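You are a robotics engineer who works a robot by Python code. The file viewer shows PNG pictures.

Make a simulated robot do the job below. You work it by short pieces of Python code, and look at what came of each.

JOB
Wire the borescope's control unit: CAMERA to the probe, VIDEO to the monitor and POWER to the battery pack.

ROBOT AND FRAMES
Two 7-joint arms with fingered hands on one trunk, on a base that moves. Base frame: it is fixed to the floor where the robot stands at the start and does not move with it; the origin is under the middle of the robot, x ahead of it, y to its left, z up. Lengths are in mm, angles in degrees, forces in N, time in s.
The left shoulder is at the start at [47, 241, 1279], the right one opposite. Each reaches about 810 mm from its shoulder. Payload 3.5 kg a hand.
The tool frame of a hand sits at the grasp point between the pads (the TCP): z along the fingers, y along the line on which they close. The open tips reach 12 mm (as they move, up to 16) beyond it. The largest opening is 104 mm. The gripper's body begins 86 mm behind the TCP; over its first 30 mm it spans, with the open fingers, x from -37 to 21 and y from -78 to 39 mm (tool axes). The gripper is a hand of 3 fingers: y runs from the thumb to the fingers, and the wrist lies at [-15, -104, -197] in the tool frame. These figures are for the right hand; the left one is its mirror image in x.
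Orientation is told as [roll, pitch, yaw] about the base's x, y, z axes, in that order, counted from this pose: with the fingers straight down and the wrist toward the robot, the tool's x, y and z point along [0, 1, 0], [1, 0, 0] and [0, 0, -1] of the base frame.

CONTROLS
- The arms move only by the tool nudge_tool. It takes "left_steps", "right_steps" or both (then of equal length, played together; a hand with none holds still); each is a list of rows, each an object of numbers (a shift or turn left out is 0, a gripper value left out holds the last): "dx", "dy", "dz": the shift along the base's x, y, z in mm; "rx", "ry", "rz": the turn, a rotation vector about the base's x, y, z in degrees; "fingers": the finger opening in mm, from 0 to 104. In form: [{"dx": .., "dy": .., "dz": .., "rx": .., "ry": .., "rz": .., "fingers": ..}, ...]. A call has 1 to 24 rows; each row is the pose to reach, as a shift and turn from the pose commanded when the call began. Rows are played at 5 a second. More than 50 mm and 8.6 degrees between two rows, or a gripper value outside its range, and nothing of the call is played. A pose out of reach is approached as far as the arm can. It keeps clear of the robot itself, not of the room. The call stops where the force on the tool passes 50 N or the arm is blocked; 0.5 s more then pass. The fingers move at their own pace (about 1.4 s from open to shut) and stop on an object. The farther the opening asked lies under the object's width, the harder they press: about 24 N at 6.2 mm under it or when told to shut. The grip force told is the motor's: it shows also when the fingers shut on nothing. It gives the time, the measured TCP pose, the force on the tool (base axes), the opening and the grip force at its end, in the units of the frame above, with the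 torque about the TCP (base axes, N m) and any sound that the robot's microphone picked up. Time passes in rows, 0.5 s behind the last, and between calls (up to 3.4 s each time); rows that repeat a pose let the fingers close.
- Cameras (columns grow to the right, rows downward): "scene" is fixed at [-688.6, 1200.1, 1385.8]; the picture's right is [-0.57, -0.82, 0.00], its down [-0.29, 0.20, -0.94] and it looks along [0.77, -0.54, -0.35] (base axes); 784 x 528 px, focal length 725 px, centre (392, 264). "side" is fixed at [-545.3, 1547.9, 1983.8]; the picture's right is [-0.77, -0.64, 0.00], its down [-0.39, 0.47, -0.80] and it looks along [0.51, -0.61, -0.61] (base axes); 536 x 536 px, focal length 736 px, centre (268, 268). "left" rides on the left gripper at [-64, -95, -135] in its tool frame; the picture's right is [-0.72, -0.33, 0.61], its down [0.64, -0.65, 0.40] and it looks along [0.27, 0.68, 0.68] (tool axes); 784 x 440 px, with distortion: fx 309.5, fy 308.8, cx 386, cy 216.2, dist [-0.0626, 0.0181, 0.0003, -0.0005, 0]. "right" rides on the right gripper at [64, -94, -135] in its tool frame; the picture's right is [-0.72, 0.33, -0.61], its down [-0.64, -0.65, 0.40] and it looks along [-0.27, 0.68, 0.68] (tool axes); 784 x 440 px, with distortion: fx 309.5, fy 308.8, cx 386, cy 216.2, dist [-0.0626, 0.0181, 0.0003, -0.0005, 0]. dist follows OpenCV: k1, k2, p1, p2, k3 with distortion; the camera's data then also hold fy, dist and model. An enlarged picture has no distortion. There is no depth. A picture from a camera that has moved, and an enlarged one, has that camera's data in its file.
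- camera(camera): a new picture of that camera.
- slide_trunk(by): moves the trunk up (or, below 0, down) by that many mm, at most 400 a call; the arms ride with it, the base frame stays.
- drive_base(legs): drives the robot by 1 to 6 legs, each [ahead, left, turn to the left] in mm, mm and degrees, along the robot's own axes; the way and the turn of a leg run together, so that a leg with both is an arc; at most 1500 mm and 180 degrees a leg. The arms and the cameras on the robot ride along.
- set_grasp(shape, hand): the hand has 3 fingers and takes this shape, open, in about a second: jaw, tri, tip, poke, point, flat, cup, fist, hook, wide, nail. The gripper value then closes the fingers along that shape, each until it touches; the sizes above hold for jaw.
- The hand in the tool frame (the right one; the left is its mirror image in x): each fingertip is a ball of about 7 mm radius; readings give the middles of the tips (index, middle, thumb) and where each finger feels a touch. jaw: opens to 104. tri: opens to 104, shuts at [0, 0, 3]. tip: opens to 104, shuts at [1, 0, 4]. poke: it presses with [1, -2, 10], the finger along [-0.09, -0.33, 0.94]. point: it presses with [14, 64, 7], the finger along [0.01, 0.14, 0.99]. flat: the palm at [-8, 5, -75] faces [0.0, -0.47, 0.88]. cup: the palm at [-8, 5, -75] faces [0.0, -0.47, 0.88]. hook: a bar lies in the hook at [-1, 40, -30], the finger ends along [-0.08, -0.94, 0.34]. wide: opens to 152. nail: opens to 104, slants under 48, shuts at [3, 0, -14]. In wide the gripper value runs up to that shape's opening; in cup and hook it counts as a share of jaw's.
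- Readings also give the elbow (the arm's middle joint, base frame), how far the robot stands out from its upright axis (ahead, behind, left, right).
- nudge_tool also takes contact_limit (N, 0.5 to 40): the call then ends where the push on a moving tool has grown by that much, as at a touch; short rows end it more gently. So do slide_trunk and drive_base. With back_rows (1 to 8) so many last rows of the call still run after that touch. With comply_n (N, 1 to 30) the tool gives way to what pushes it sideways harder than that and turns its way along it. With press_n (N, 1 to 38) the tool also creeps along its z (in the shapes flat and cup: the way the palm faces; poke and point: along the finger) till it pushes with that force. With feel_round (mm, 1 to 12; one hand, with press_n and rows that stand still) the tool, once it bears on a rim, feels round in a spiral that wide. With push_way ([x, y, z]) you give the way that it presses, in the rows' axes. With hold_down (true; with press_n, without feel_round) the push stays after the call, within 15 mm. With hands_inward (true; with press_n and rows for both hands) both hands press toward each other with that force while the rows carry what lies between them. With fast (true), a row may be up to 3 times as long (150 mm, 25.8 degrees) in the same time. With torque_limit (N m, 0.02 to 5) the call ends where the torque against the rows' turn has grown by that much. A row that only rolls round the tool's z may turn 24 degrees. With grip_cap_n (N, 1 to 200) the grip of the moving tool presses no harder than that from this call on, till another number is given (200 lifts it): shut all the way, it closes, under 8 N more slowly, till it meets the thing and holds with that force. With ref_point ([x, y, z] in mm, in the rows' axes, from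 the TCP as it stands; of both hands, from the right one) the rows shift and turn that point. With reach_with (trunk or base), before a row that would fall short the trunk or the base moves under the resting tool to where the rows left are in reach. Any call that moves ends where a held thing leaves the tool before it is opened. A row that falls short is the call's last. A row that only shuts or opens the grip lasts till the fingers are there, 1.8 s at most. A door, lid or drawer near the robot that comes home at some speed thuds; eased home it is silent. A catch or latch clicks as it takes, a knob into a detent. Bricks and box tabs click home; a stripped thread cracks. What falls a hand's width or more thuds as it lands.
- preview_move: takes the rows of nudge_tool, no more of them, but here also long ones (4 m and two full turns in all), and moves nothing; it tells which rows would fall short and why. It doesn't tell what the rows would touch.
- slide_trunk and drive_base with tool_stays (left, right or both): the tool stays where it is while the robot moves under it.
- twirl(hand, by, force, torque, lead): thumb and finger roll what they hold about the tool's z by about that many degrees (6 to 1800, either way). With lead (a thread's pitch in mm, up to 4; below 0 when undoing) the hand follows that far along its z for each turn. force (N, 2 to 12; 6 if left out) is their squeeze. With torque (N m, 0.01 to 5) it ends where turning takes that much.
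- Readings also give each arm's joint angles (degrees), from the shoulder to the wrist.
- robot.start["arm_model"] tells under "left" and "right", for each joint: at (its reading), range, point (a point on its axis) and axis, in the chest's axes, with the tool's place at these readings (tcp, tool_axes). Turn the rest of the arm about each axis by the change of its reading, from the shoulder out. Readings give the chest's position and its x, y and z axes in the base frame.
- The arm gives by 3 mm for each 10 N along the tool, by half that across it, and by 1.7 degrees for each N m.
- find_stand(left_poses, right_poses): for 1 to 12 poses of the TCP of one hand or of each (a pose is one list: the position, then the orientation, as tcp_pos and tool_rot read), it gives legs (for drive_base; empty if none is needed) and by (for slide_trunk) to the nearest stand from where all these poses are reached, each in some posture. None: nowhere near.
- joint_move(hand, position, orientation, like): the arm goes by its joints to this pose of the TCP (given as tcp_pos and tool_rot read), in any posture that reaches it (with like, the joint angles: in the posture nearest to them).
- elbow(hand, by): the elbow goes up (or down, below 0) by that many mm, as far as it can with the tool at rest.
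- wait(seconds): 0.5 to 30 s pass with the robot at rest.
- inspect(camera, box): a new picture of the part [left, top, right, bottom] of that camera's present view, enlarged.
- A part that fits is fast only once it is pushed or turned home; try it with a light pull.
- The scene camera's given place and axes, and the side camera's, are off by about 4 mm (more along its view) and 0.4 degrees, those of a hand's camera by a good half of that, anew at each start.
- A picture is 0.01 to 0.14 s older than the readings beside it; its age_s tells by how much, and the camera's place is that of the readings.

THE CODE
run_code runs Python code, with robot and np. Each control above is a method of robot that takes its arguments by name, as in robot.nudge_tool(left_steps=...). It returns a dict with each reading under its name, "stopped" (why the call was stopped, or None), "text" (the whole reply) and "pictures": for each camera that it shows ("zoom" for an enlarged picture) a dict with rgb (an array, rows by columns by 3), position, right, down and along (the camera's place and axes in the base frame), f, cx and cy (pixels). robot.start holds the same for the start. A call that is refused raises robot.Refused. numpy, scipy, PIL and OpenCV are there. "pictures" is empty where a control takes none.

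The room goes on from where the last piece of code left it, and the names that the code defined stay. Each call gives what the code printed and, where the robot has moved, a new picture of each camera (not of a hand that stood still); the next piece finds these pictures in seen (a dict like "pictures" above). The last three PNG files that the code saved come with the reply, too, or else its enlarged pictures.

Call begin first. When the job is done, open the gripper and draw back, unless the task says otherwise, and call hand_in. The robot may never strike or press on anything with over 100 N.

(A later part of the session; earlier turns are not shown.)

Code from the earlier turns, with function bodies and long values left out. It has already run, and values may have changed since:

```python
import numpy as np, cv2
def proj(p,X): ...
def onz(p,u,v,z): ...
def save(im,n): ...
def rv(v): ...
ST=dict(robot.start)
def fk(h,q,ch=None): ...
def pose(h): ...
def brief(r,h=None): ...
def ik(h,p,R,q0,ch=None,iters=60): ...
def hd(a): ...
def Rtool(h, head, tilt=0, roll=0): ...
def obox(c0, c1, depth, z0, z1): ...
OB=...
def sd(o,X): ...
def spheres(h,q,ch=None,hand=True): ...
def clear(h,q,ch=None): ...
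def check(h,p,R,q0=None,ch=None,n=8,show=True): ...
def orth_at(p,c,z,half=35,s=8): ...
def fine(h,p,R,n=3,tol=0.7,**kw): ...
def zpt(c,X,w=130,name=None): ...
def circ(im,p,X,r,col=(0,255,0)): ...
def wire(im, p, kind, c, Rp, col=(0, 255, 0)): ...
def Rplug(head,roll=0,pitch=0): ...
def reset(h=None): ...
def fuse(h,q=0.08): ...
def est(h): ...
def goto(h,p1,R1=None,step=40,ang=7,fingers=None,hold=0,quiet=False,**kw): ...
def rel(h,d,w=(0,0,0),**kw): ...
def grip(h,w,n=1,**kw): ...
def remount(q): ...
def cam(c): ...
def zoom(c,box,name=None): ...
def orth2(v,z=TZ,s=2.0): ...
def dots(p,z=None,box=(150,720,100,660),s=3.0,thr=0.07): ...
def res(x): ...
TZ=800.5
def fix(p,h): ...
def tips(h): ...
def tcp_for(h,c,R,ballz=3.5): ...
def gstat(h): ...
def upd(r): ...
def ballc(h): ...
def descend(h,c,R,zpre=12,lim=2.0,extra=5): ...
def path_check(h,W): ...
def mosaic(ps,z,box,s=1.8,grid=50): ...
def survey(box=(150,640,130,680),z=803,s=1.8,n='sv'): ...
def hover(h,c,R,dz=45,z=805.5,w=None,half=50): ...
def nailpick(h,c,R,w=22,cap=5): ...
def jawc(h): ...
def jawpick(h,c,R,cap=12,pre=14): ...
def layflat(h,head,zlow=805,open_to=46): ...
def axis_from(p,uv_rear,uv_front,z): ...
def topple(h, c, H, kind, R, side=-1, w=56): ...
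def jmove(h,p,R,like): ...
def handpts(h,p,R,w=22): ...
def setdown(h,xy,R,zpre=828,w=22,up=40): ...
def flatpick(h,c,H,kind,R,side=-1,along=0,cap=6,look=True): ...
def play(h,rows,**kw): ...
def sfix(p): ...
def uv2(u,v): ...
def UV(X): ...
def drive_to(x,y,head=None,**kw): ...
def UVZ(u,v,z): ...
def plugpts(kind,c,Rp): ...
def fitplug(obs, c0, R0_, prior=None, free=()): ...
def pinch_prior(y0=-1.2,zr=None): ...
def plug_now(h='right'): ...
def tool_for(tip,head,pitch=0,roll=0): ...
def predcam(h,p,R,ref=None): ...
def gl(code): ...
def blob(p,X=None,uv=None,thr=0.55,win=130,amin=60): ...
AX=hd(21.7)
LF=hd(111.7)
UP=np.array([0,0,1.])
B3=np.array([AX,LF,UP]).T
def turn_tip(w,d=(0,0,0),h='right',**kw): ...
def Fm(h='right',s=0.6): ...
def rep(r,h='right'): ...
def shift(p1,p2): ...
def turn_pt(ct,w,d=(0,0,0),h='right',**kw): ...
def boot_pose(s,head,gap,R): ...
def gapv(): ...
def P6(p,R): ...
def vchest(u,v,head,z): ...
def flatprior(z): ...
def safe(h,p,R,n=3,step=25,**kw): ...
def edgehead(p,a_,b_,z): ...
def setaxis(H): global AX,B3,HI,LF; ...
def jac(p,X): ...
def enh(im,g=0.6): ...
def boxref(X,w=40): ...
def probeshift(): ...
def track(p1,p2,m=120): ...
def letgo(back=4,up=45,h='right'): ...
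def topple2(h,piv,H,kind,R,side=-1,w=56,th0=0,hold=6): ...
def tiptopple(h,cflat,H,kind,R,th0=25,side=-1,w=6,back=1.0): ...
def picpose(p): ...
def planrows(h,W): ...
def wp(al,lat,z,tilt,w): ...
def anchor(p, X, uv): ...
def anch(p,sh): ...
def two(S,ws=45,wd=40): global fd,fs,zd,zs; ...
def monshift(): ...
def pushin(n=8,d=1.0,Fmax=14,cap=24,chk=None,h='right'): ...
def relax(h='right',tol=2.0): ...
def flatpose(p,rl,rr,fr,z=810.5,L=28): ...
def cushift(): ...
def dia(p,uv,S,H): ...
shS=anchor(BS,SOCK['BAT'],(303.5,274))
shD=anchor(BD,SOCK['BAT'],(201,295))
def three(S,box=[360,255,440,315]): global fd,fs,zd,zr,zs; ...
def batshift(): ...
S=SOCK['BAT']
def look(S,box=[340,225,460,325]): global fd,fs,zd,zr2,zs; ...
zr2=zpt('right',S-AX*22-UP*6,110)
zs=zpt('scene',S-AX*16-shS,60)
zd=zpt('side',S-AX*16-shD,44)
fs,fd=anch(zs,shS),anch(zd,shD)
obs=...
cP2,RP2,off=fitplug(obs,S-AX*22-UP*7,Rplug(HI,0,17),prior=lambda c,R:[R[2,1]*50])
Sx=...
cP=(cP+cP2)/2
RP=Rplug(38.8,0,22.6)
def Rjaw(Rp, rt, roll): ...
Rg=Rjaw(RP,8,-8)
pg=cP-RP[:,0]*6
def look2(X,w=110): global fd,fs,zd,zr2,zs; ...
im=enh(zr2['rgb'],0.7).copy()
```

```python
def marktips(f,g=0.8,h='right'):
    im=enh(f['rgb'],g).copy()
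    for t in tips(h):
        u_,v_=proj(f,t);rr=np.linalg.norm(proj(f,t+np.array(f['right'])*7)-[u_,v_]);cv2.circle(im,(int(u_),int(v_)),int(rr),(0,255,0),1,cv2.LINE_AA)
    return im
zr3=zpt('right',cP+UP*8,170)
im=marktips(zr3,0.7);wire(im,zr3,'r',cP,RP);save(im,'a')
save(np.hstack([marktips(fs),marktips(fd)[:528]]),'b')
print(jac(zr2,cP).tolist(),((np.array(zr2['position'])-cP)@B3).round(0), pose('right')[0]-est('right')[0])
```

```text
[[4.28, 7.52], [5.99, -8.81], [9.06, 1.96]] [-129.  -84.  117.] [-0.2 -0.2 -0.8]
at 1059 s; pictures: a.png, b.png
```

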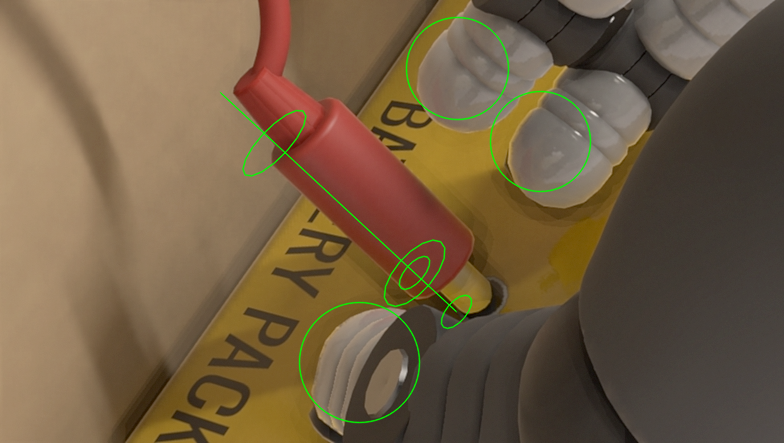

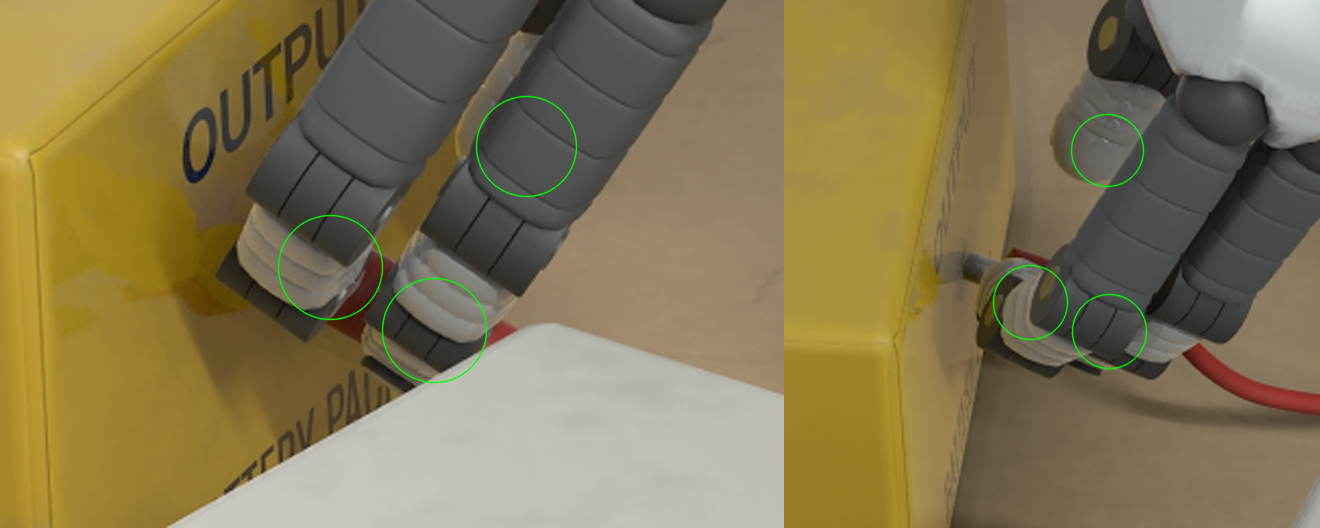

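```python
cor=B3@np.array([-3.5,2.7,2.2])
r=goto('right',pg+cor+UP*14,Rg,step=3,quiet=True,contact_limit=3)
r=goto('right',pg+cor,Rg,step=3,quiet=True,hold=2,contact_limit=3);rep(r);gstat('right')
look2(cP,130)
print(jac(zr2,cP).tolist(),clear('right',ST['right_joint angles']))
```

```text
[-4.2 -1.2  0.3] F [ 0.1  0.2 -0.4] M [-0.  0.  0.] gf 0.1 w 28.1 None
 grip w 28.1 gf 0.1 tips [[5.5, 20.7, 2.9], [-10.9, 21.0, 3.8], [-0.2, -21.9, 3.1]] touch None F [0.0, 0.2, -0.4]
[[3.2, 6.45], [4.72, -8.1], [8.61, 2.0]] (17, 'monb', 'cam')
at 1062 s; pictures: scene, right, side, a.png, b.png
```

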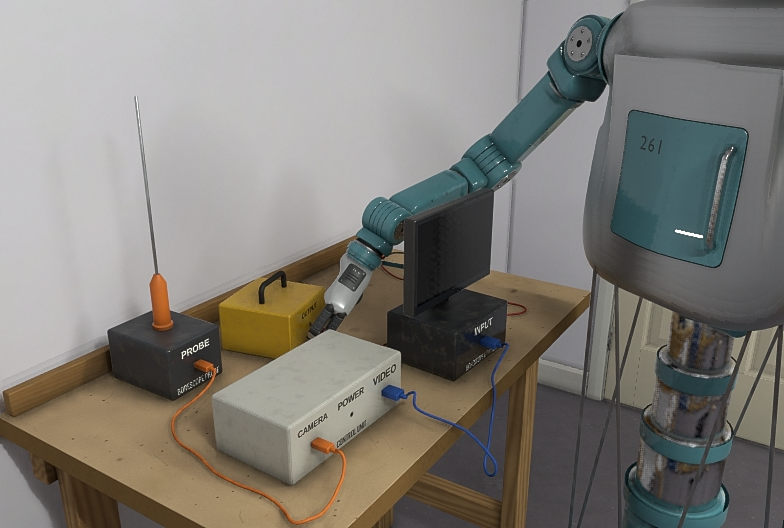

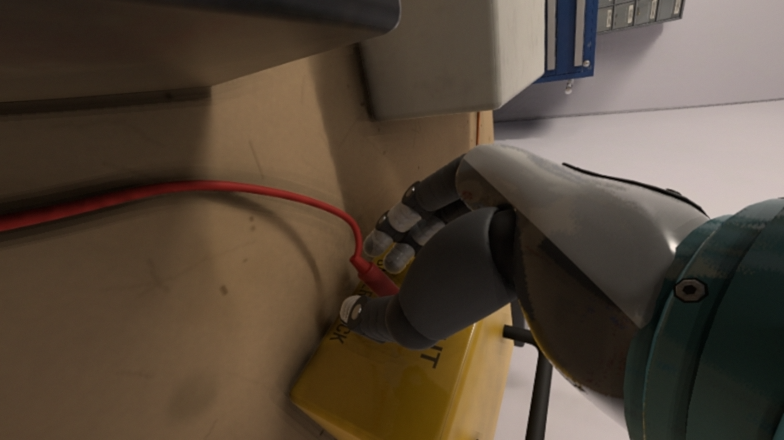

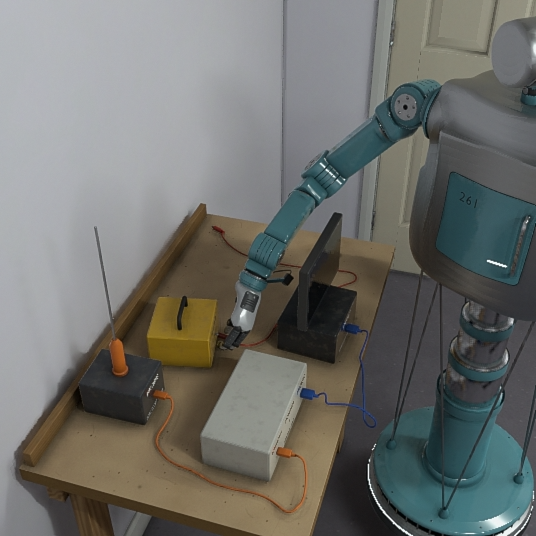

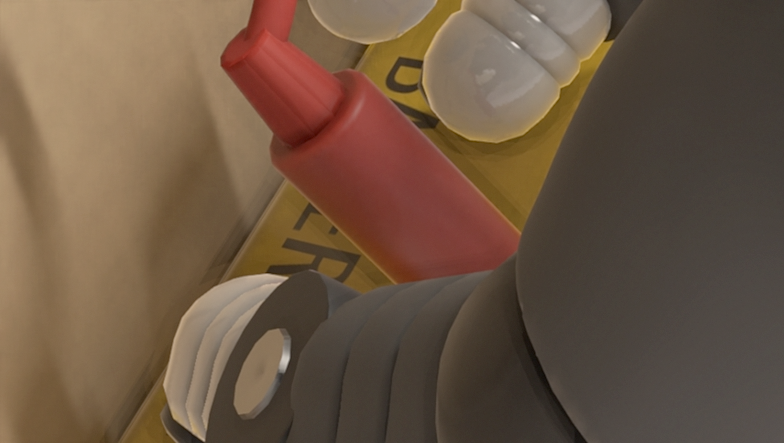

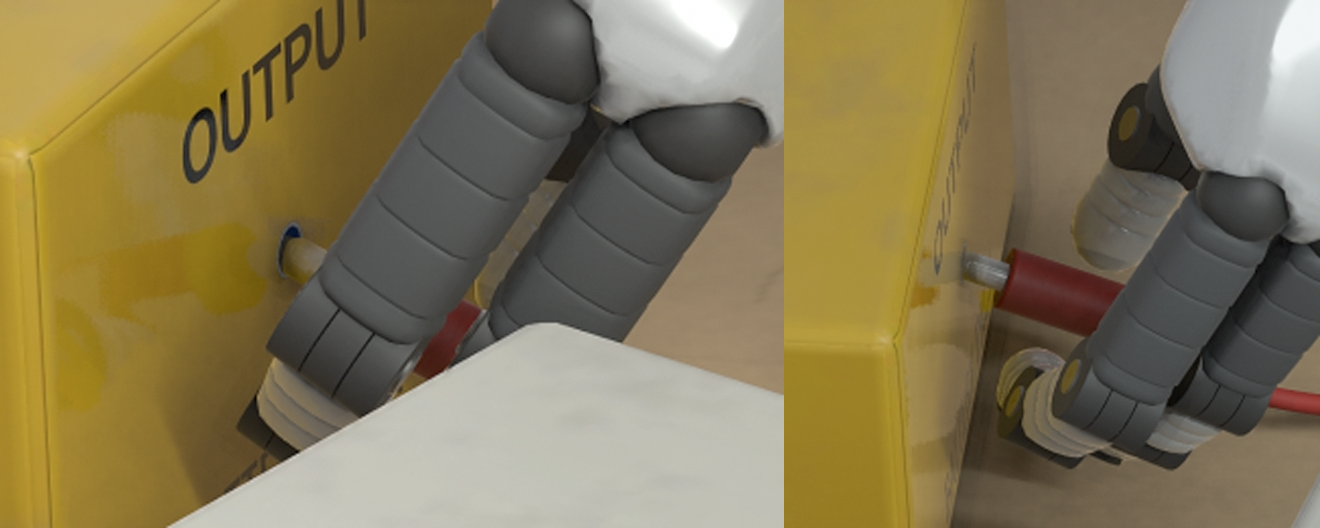

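```python
r=rel('right',LF*1.5,step=1,quiet=True,hold=1)
grip('right',17,4,grip_cap_n=12);gstat('right')
look2(cP-RP[:,0]*10,130)
p,R=pose('right');print([proj(zr2,t).round(0) for t in tips('right')],proj(zr2,p).round(0))
```

```text
grip w 16.5 gf 0.2 tips [[6.3, 14.2, 3.7], [-10.9, 15.6, 4.4], [-0.3, -15.7, 3.3]] touch None F [-0.3, -0.3, 0.1]
[array([426.,  55.]), array([550., 150.]), array([359., 344.])] [442. 194.]
at 1064 s; pictures: scene, right, side, a.png, b.png
```

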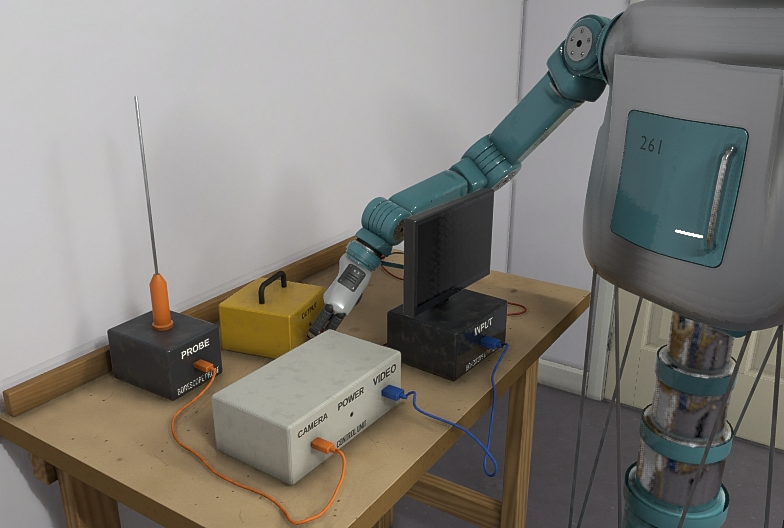

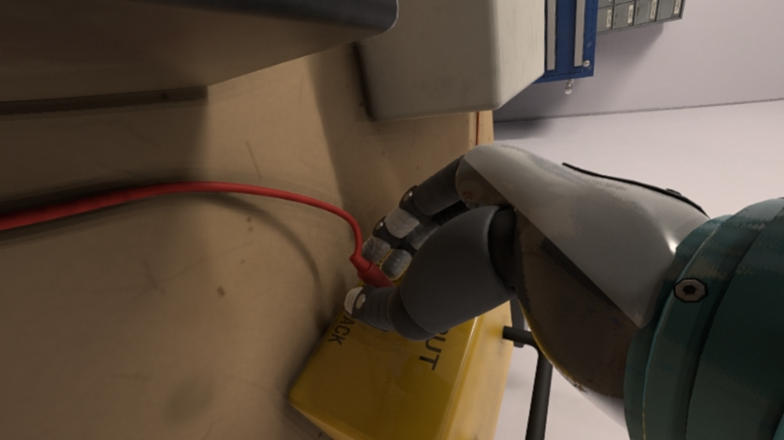

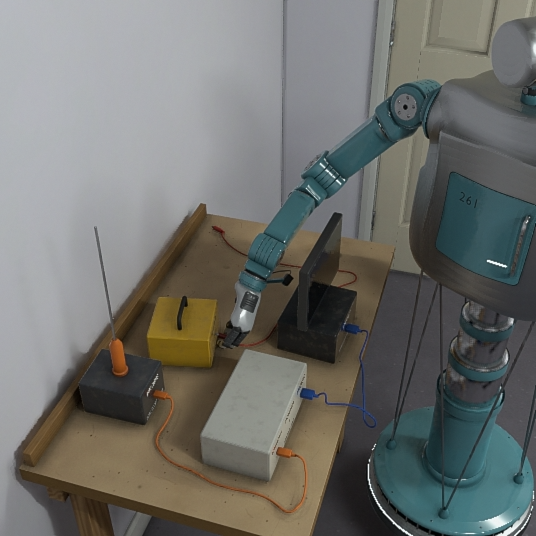

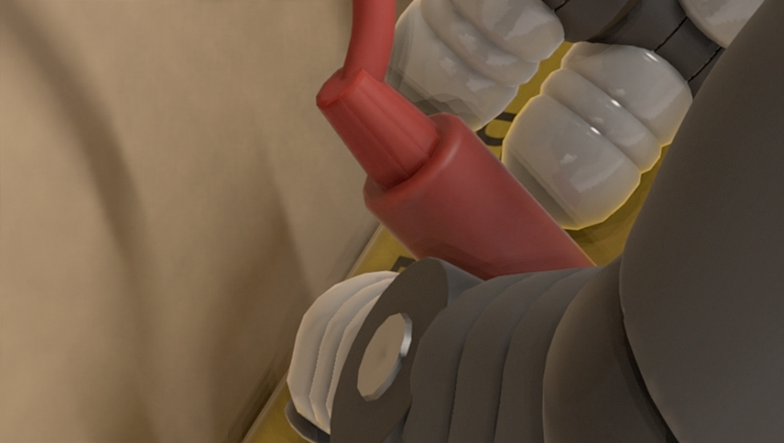

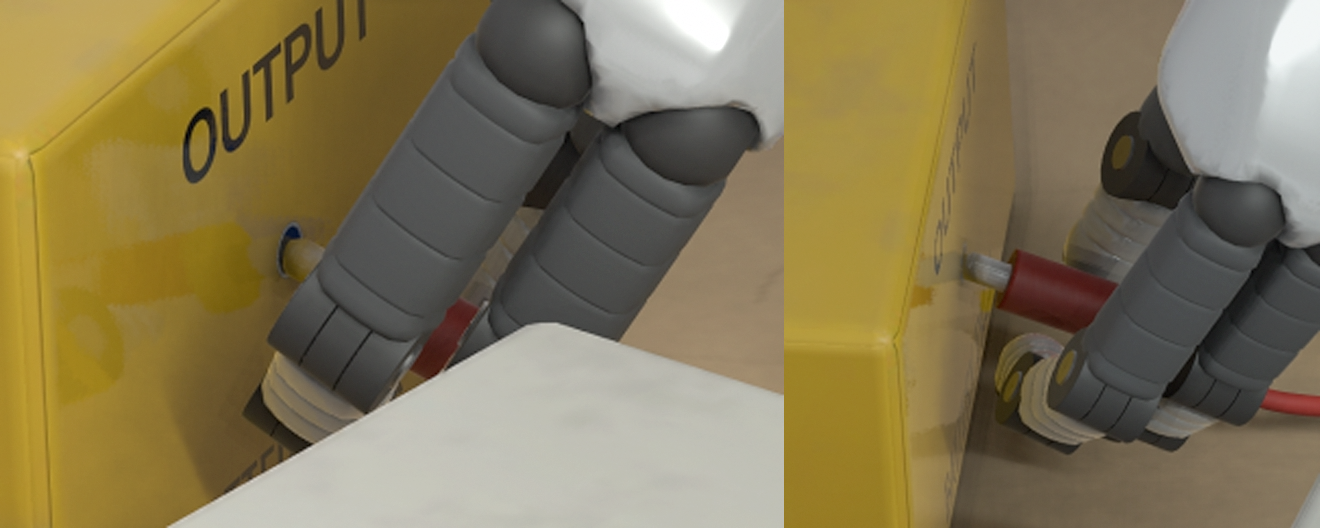

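```python
r=rel('right',RP[:,0]*0.8,step=1,quiet=True,hold=1)
r=grip('right',0,8,grip_cap_n=7);gstat('right');rep(r)
look2(cP-RP[:,0]*10,130)
```

```text
grip w 0.2 gf 7.5 tips [[5.2, 5.2, 4.0], [-10.5, 3.2, 3.9], [0.9, -3.6, 2.1]] touch [[5.5, 8.1, -12.8], None, None] F [-0.5, 0.7, 0.3]
[-3.9 -0.1 -0.2] F [-0.   0.9  0.3] M [0. 0. 0.] gf 7.5 w 0.2 None
at 1067 s; pictures: scene, right, side, a.png, b.png
```

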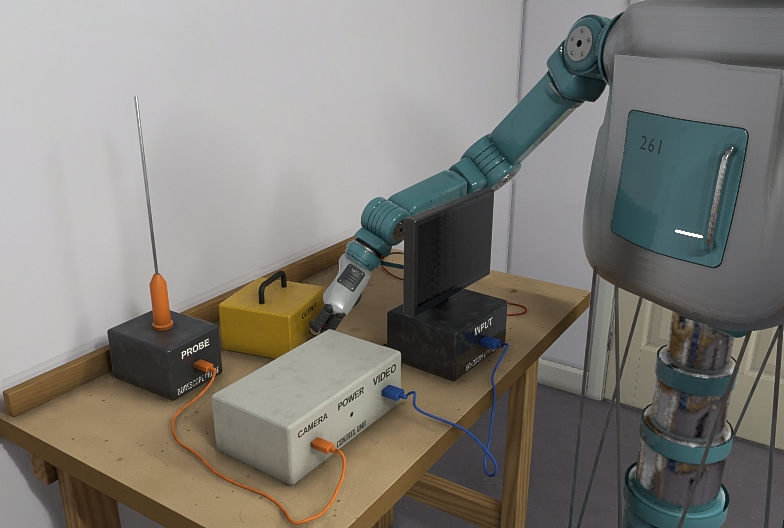

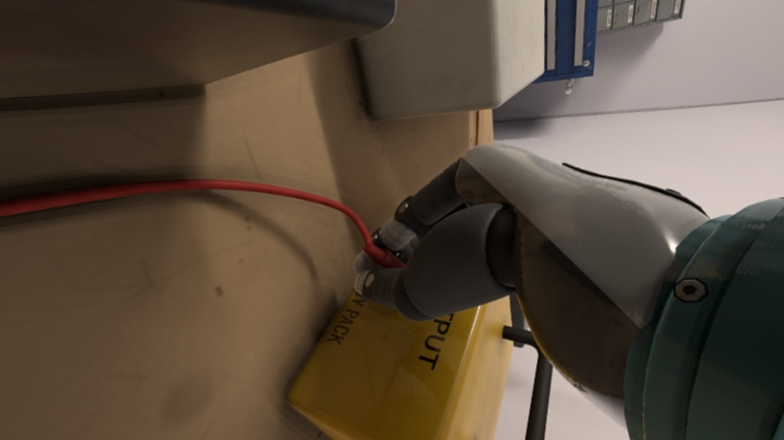

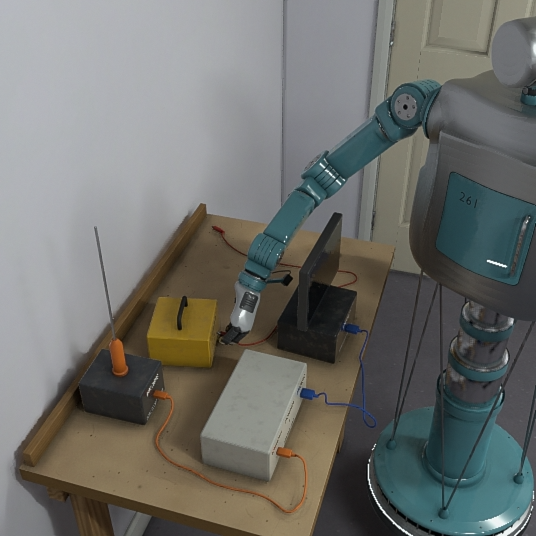

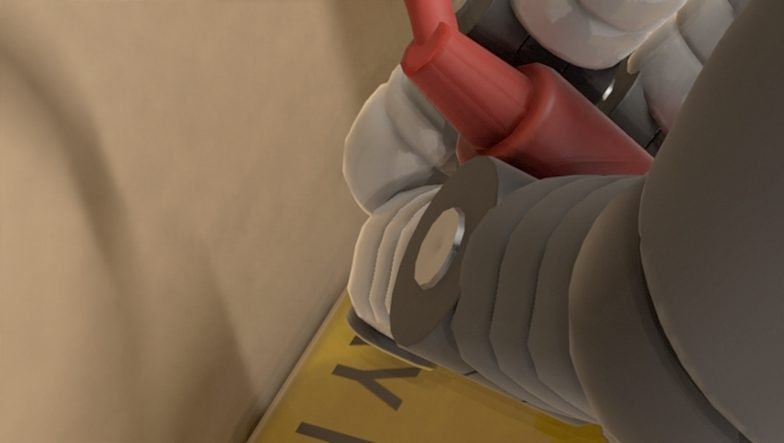

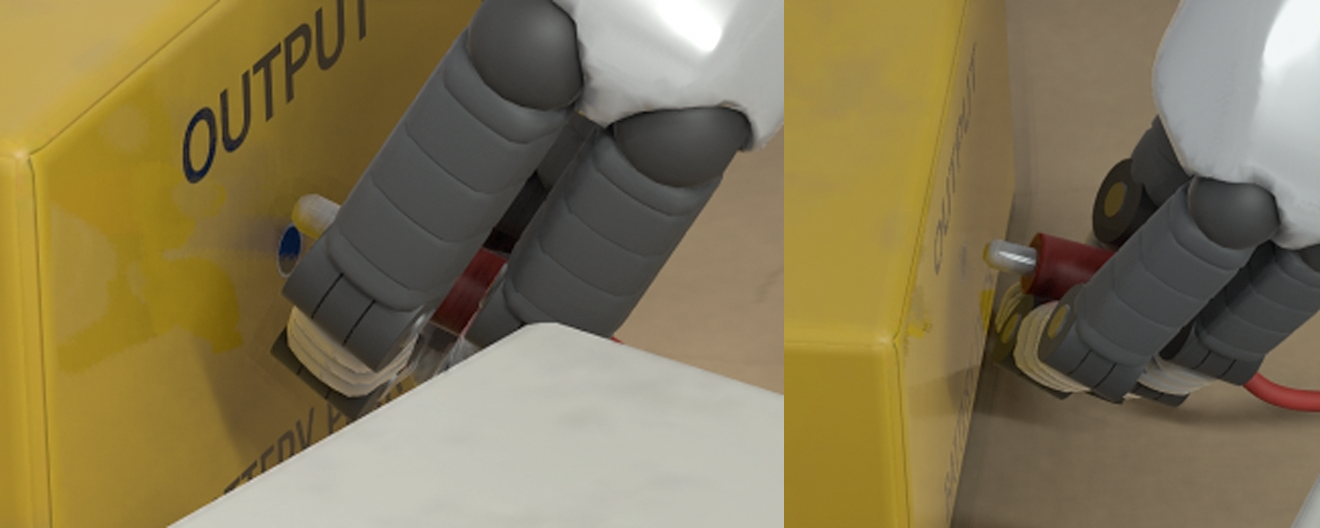

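```python
r=rel('right',-AX*5+UP*6,step=2,quiet=True,hold=1);gstat('right')
p,R=est('right');Rl=Rjaw(Rplug(HI,0,2),8,-8)
cT=np.array([-6,0,-10.]);P_=p+R@cT-AX*5
r=goto('right',P_-Rl@cT,Rl,step=3,ang=2.5,quiet=True,hold=2);gstat('right')
r=grip('right',0,6,grip_cap_n=24);gstat('right')
look2(pose('right')[0]+UP*8,130)
```

```text
grip w 0.2 gf 6.9 tips [[6.3, 5.2, 2.9], [-10.5, 3.2, 3.9], [0.9, -3.6, 2.1]] touch [[7.3, 8.5, -11.1], None, None] F [0.0, -0.6, -1.1]
 grip w 0.2 gf 7.0 tips [[6.3, 5.2, 2.9], [-10.5, 3.2, 3.9], [0.9, -3.6, 2.1]] touch [[6.4, 7.9, -13.2], None, None] F [-0.1, -0.4, -1.0]
 grip w 0.2 gf 23.7 tips [[6.0, 6.1, 4.7], [-11.2, 1.2, 3.7], [-1.2, 0.0, 1.0]] touch [[6.0, 8.8, -15.8], None, None] F [0.4, -0.3, 0.4]
at 1072 s; pictures: scene, right, side, a.png, b.png
```

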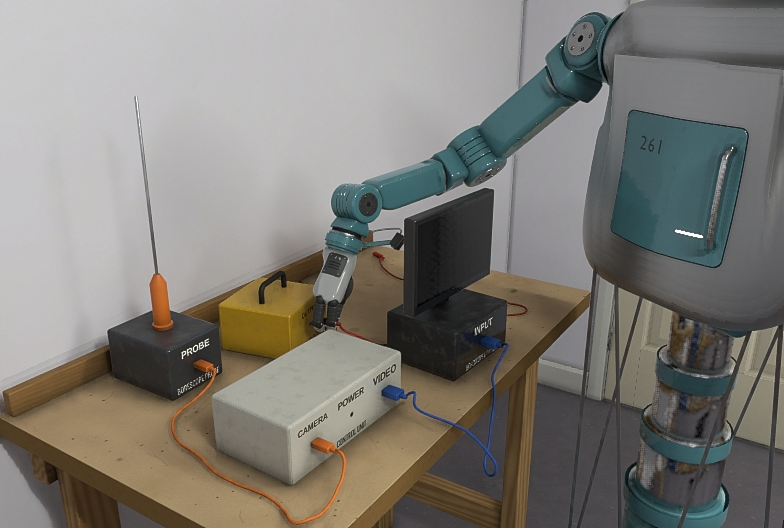

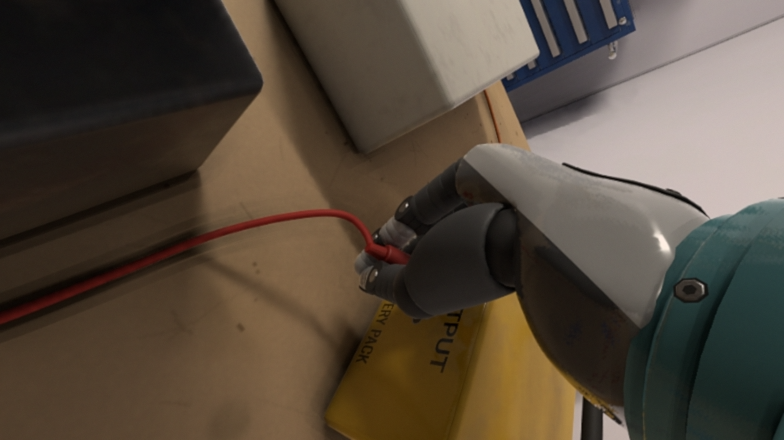

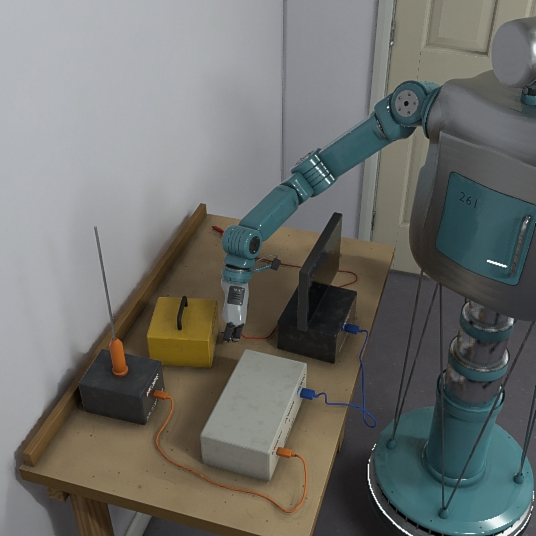

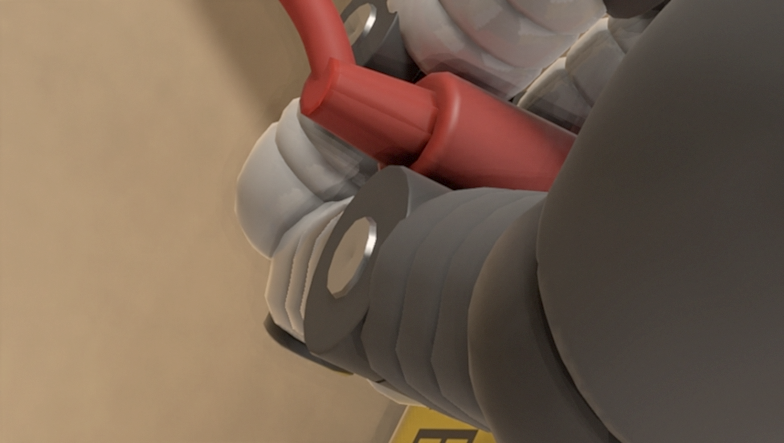

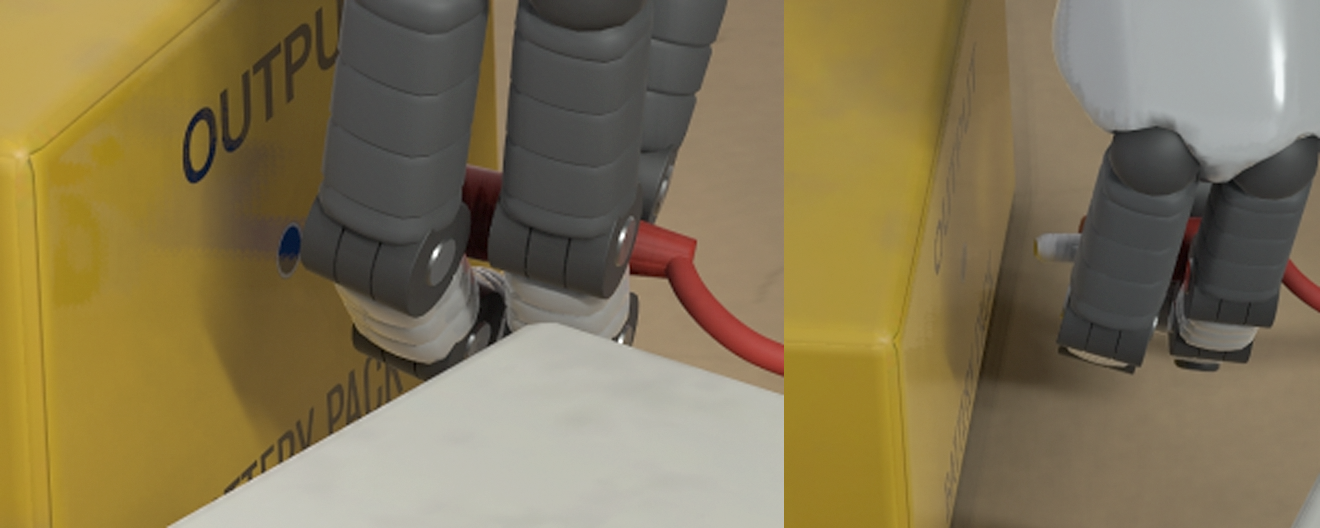

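```python
Rb=Rtool('right',HI,4,0);pb=S-AX*52;pb[2]=TZ+22
check('right',pb,Rb);check('right',pb-UP*12,Rb)
ok=safe('right',pb,Rb,n=2,step=3,ang=2.5);gstat('right')
r=rel('right',-UP*16,step=1.5,quiet=True,contact_limit=2.5);rep(r);gstat('right');print(pose('right')[0])
zr2=zpt('right',pose('right')[0],170);save(enh(zr2['rgb'],0.7),'a')
zd=zpt('side',pose('right')[0]-shD,50);save(enh(zd['rgb'],0.8),'b')
```

```text
err 0/0 end (22, 'bat', 'palm') worst (22, 'bat', 'palm') q [ 19.  42. -21.  74.  70. -49. -48.] elbow [ 340.  278. 1091.]
err 0/0 end (18, 'bat', 'palm') worst (18, 'bat', 'palm') q [ 19.  41. -21.  72.  70. -48. -50.] elbow [ 335.  280. 1087.]
at [302.2 633.2 821.7] clear (21, 'bat', 'palm') q [19.0, 42.2, -20.8, 73.7, 69.7, -49.2, -48.7]
 grip w 0.2 gf 24.1 tips [[6.0, 6.1, 4.7], [-11.2, 1.2, 3.7], [-1.2, 0.0, 1.0]] touch [[5.7, 8.7, -15.7], None, None] F [0.5, -0.6, -0.2]
t1077 stopped=stopped in row 10 (right hand): the force on the tool changed by as much as was asked; the commanded pose now lies on the row's line, as far along as the tool got
 right pos [302.9, 633.0, 811.5] rot [-3.8, 0.1, 125.5] F [-0.6, -0.1, 0.8] M [0.0, -0.01, -0.01] w 0.2 gf 24.2 elbow [336.7, 281.1, 1088.1] q [19.3, 41.1, -21.1, 71.5, 70.0, -48.4, -50.5]
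 right_touch: [[6.0, 8.7, -15.9], None, None]
[-24.9  -1.4 -22.5] F [-0.5  0.3  0.8] M [-0. -0. -0.] gf 24.2 w 0.2 stopped in row 10 (right hand): the force on the tool changed by as much as was asked; the commanded pose now lies on the row's line, as far along as the tool got
 grip w 0.2 gf 24.2 tips [[6.0, 6.1, 4.7], [-11.2, 1.2, 3.7], [-1.2, 0.0, 1.0]] touch [[6.0, 8.7, -15.9], None, None] F [-0.6, -0.1, 0.8]
[302.9 633.  811.5]
at 1077 s; pictures: scene, right, side, a.png, b.png
```

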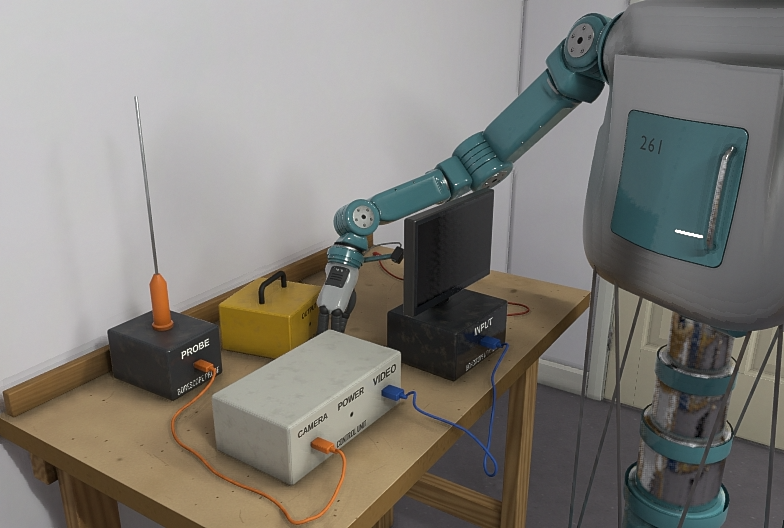

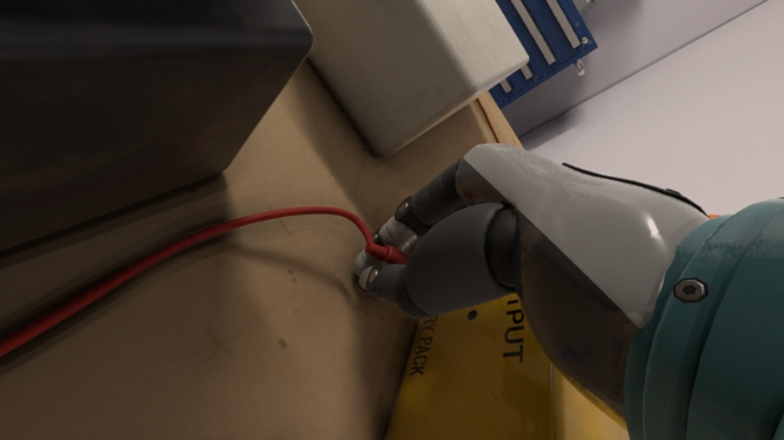

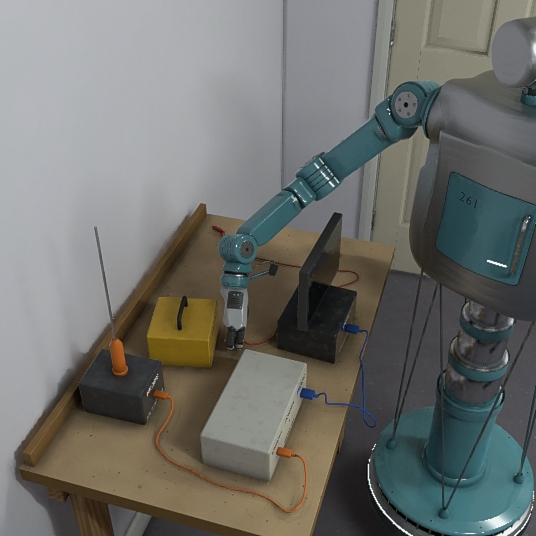

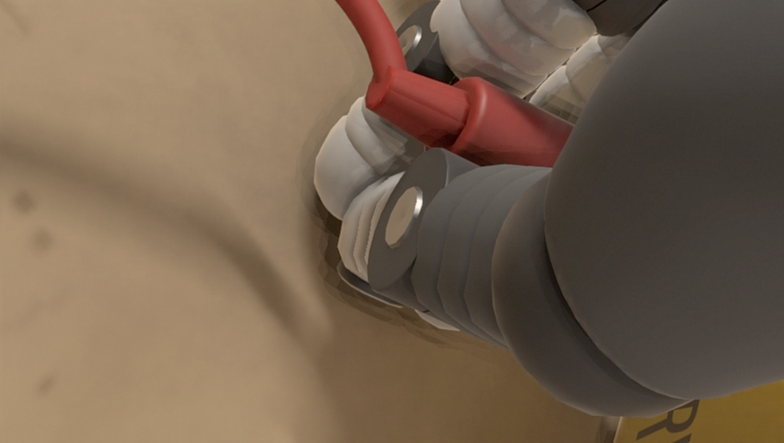

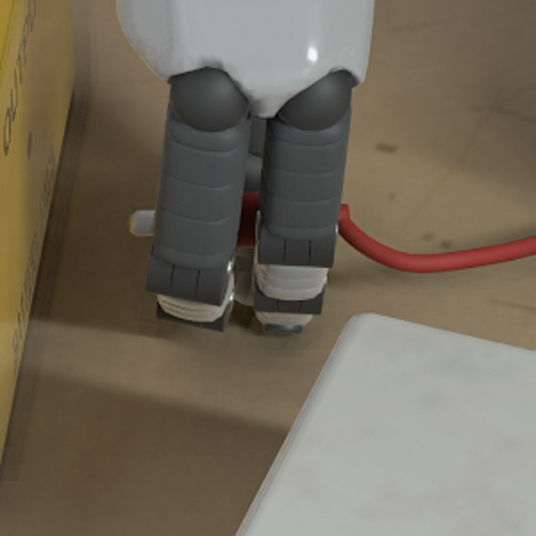

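```python
rel('right',UP*0.7,step=1,quiet=True)
for w in (4,7.5,11,15):
    grip('right',w,3,grip_cap_n=10);gstat('right')
zr2=zpt('right',pose('right')[0],170);save(enh(zr2['rgb'],0.7),'a')
zd=zpt('side',pose('right')[0]-shD,50);save(enh(zd['rgb'],0.8),'b')
```

```text
grip w 3.6 gf 0.0 tips [[6.6, 9.1, 4.3], [-10.7, 9.3, 4.3], [-0.9, -8.2, 3.4]] touch None F [0.5, -0.4, 0.0]
 grip w 7.8 gf 0.0 tips [[5.7, 10.8, 4.0], [-11.1, 11.3, 4.0], [0.5, -12.7, 3.2]] touch None F [0.0, -0.1, -0.3]
 grip w 11.5 gf 0.1 tips [[6.0, 13.2, 3.8], [-10.7, 13.6, 3.2], [0.3, -13.3, 2.4]] touch None F [1.1, 0.0, 0.3]
 grip w 15.4 gf 0.0 tips [[6.8, 14.9, 4.6], [-11.1, 14.7, 4.5], [-0.4, -16.4, 2.8]] touch None F [-0.5, -0.2, 0.0]
at 1082 s; pictures: scene, right, side, a.png, b.png
```

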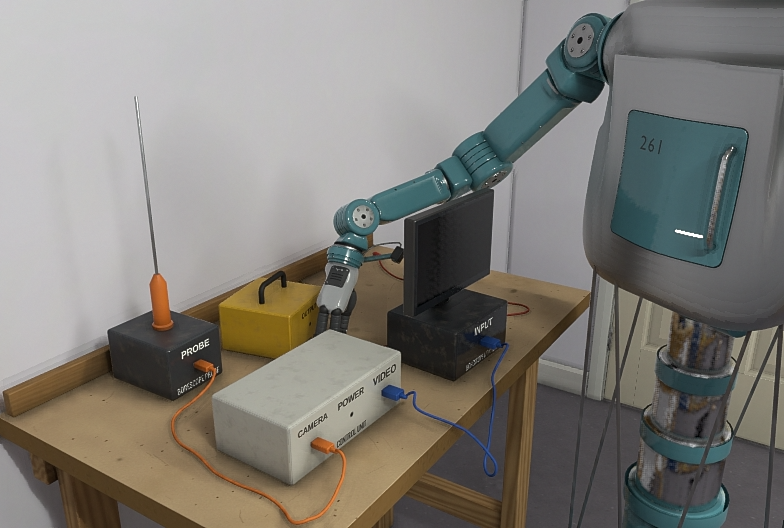

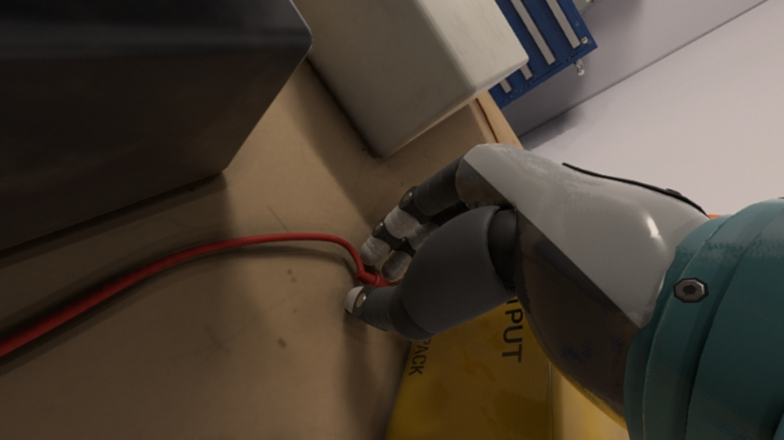

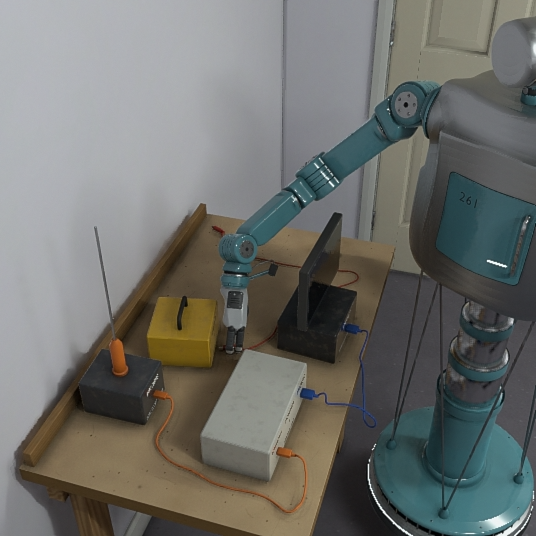

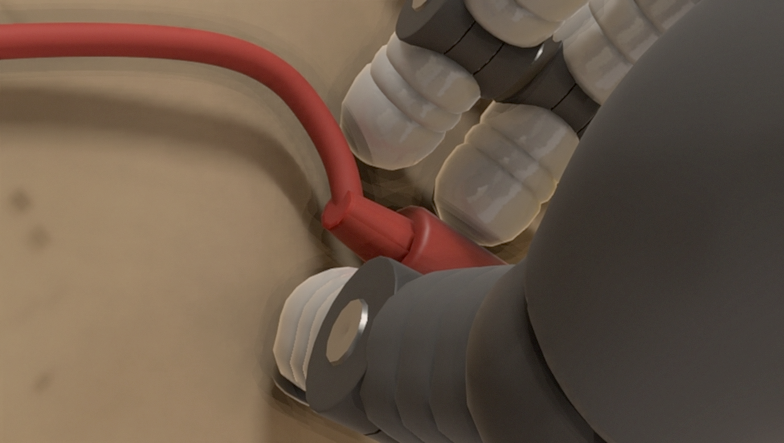

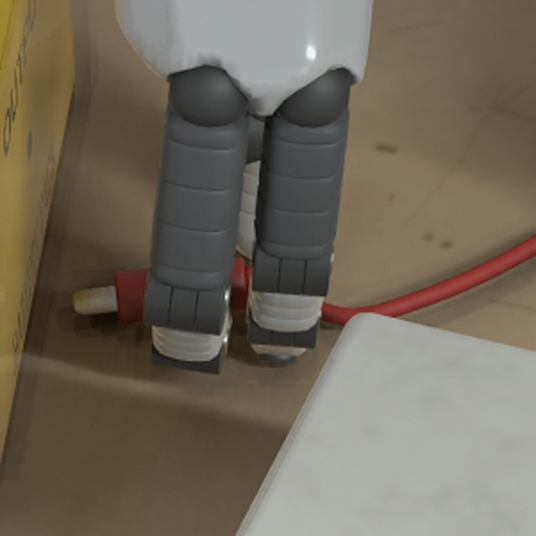

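```python
grip('right',36,4,grip_cap_n=10)
r=rel('right',UP*42-AX*6,step=6,quiet=True,hold=2)
X0=S-AX*33;X0[2]=TZ+5.5
zr2=zpt('right',X0,120);save(enh(zr2['rgb'],0.7),'a')
zd=zpt('side',X0-shD,44);fd=anch(zd,shD);save(enh(zd['rgb'],0.8),'b')
```

```text
at 1085 s; pictures: scene, right, side, a.png, b.png
```

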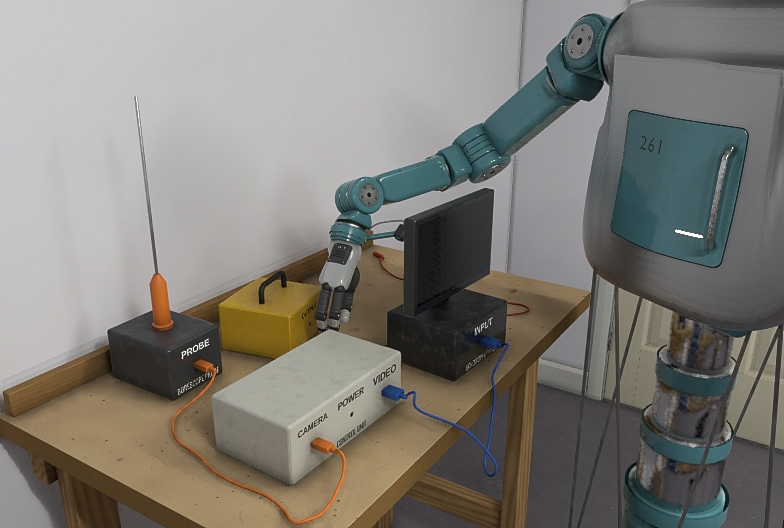

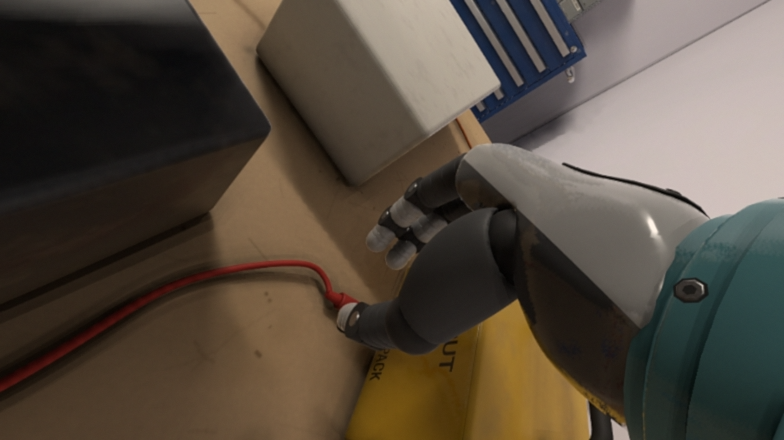

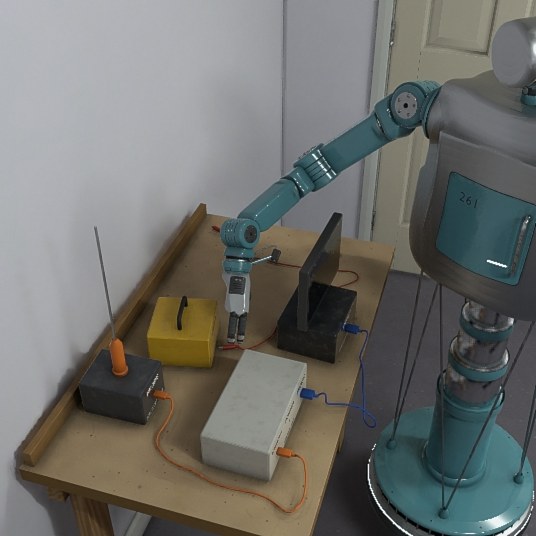

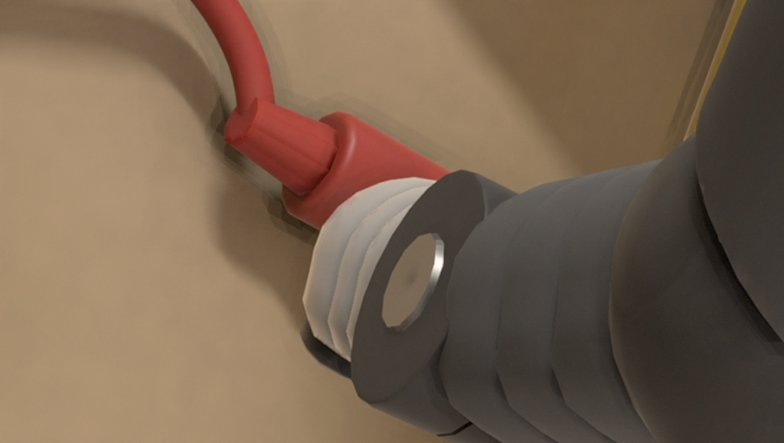

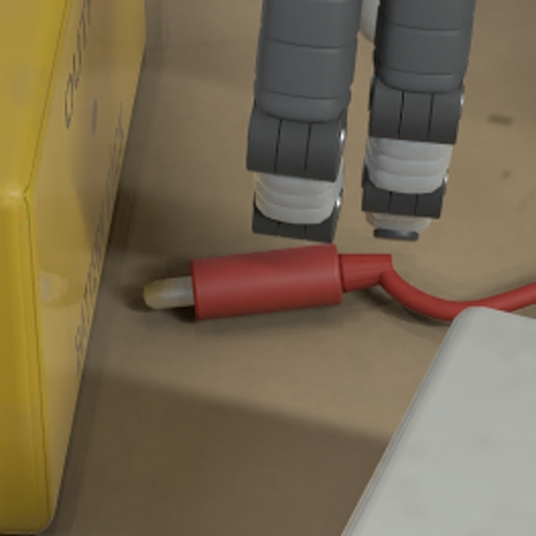

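```python
zc=TZ+5.5
for f,pts in((fd,[(145,296),(194,291),(340,273),(391,267)]),(zr2,[(320,162),(242,121)])):
    P_=np.array([onz(f,*q,zc) if onz.__code__.co_argcount==4 else onz(f,q,zc) for q in pts]);print(((P_-S)@B3).round(1), np.degrees(np.arctan2(*(P_[0]-P_[-1])[[1,0]])))
    if f is fd:PF=P_
    else:PH=P_
save(np.hstack([marktips(fd)]),'b');save(marktips(zr2),'a')
```

```text
[[ -9.2   8.3 -38.5]
 [-18.4   6.2 -38.5]
 [-45.9  -0.8 -38.5]
 [-55.6  -3.3 -38.5]] 49.33093788886541
[[-44.3  -0.5 -38.5]
 [-54.5  -2.4 -38.5]] 46.16063124687789
at 1085 s; pictures: b.png, a.png
```

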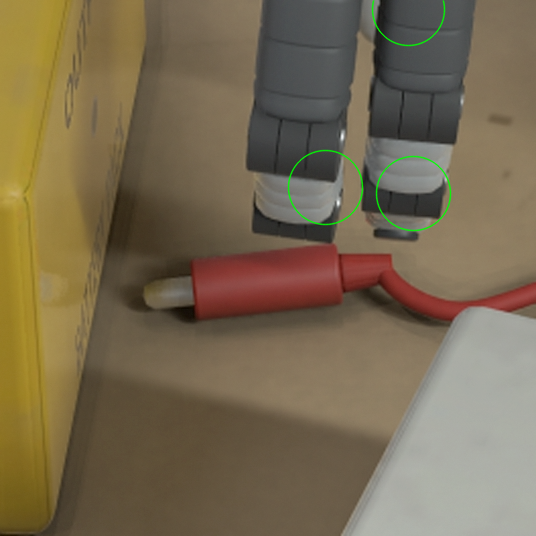

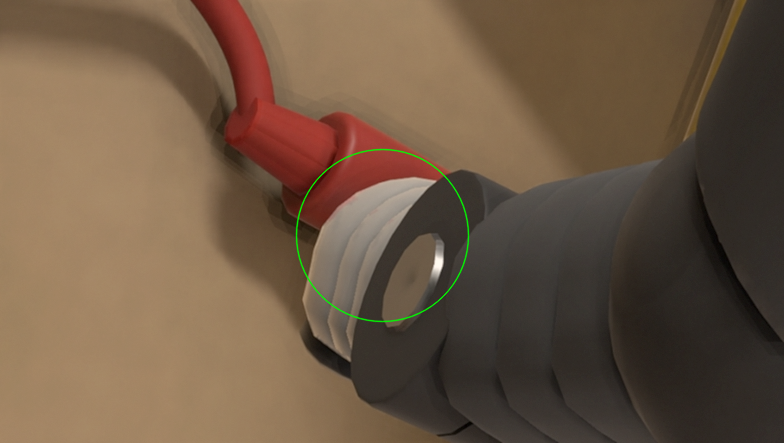

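```python
cB=(PF[1]+PF[2])/2;HB=47.5
Rb=Rtool('right',HB,4,2);pb=cB-hd(HB)*(6+2.5);pb[2]=TZ+11.5
check('right',pb+UP*25,Rb);check('right',pb,Rb);print(handpts('right',pb+hd(HB)*3,Rb))
grip('right',25,3,grip_cap_n=10)
ok=safe('right',pb+UP*20,Rb,n=2,step=6,contact_limit=4)
r=goto('right',pb-UP*4,Rb,step=1.5,quiet=True,contact_limit=2.5);gstat('right');print(pose('right')[0]-pb)
zr2=zpt('right',pose('right')[0],130);save(enh(zr2['rgb'],0.7),'a')
zd=zpt('side',X0-shD,44);fd=anch(zd,shD);save(enh(zd['rgb'],0.8),'b')
```

```text
err 0/0 end (20, 'bat', 'palm') worst (20, 'bat', 'palm') q [ 24.  42. -20.  66.  81. -57. -69.] elbow [ 341.  299. 1100.]
err 0/0 end (8, 'bat', 'palm') worst (8, 'bat', 'palm') q [ 25.  39. -21.  60.  82. -56. -74.] elbow [ 330.  307. 1093.]
{'bat': 22, 'table': 24}
at [311.7 638.6 832.2] clear (17, 'bat', 'palm') q [24.7, 41.5, -20.4, 64.6, 81.1, -57.1, -69.9]
t1092 stopped=stopped in row 16 (right hand): the force on the tool changed by as much as was asked; the commanded pose now lies on the row's line, as far along as the tool got
 right pos [310.8, 639.2, 812.6] rot [-3.9, -1.9, 137.6] F [-0.1, -0.9, 0.5] M [0.01, -0.01, 0.0] w 25.8 gf 0.1 elbow [330.2, 307.5, 1093.0] q [25.5, 39.3, -20.6, 59.9, 81.4, -56.0, -73.8]
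 right_touch: [None, None, [3.7, -23.5, 11.7]]
 grip w 25.8 gf 0.1 tips [[6.2, 19.8, 3.9], [-10.9, 19.3, 4.0], [0.0, -20.1, 3.5]] touch [None, None, [3.7, -23.5, 11.7]] F [-0.1, -0.9, 0.5]
[ 0.1 -0.2  0.6]
at 1092 s; pictures: scene, right, side, a.png, b.png
```

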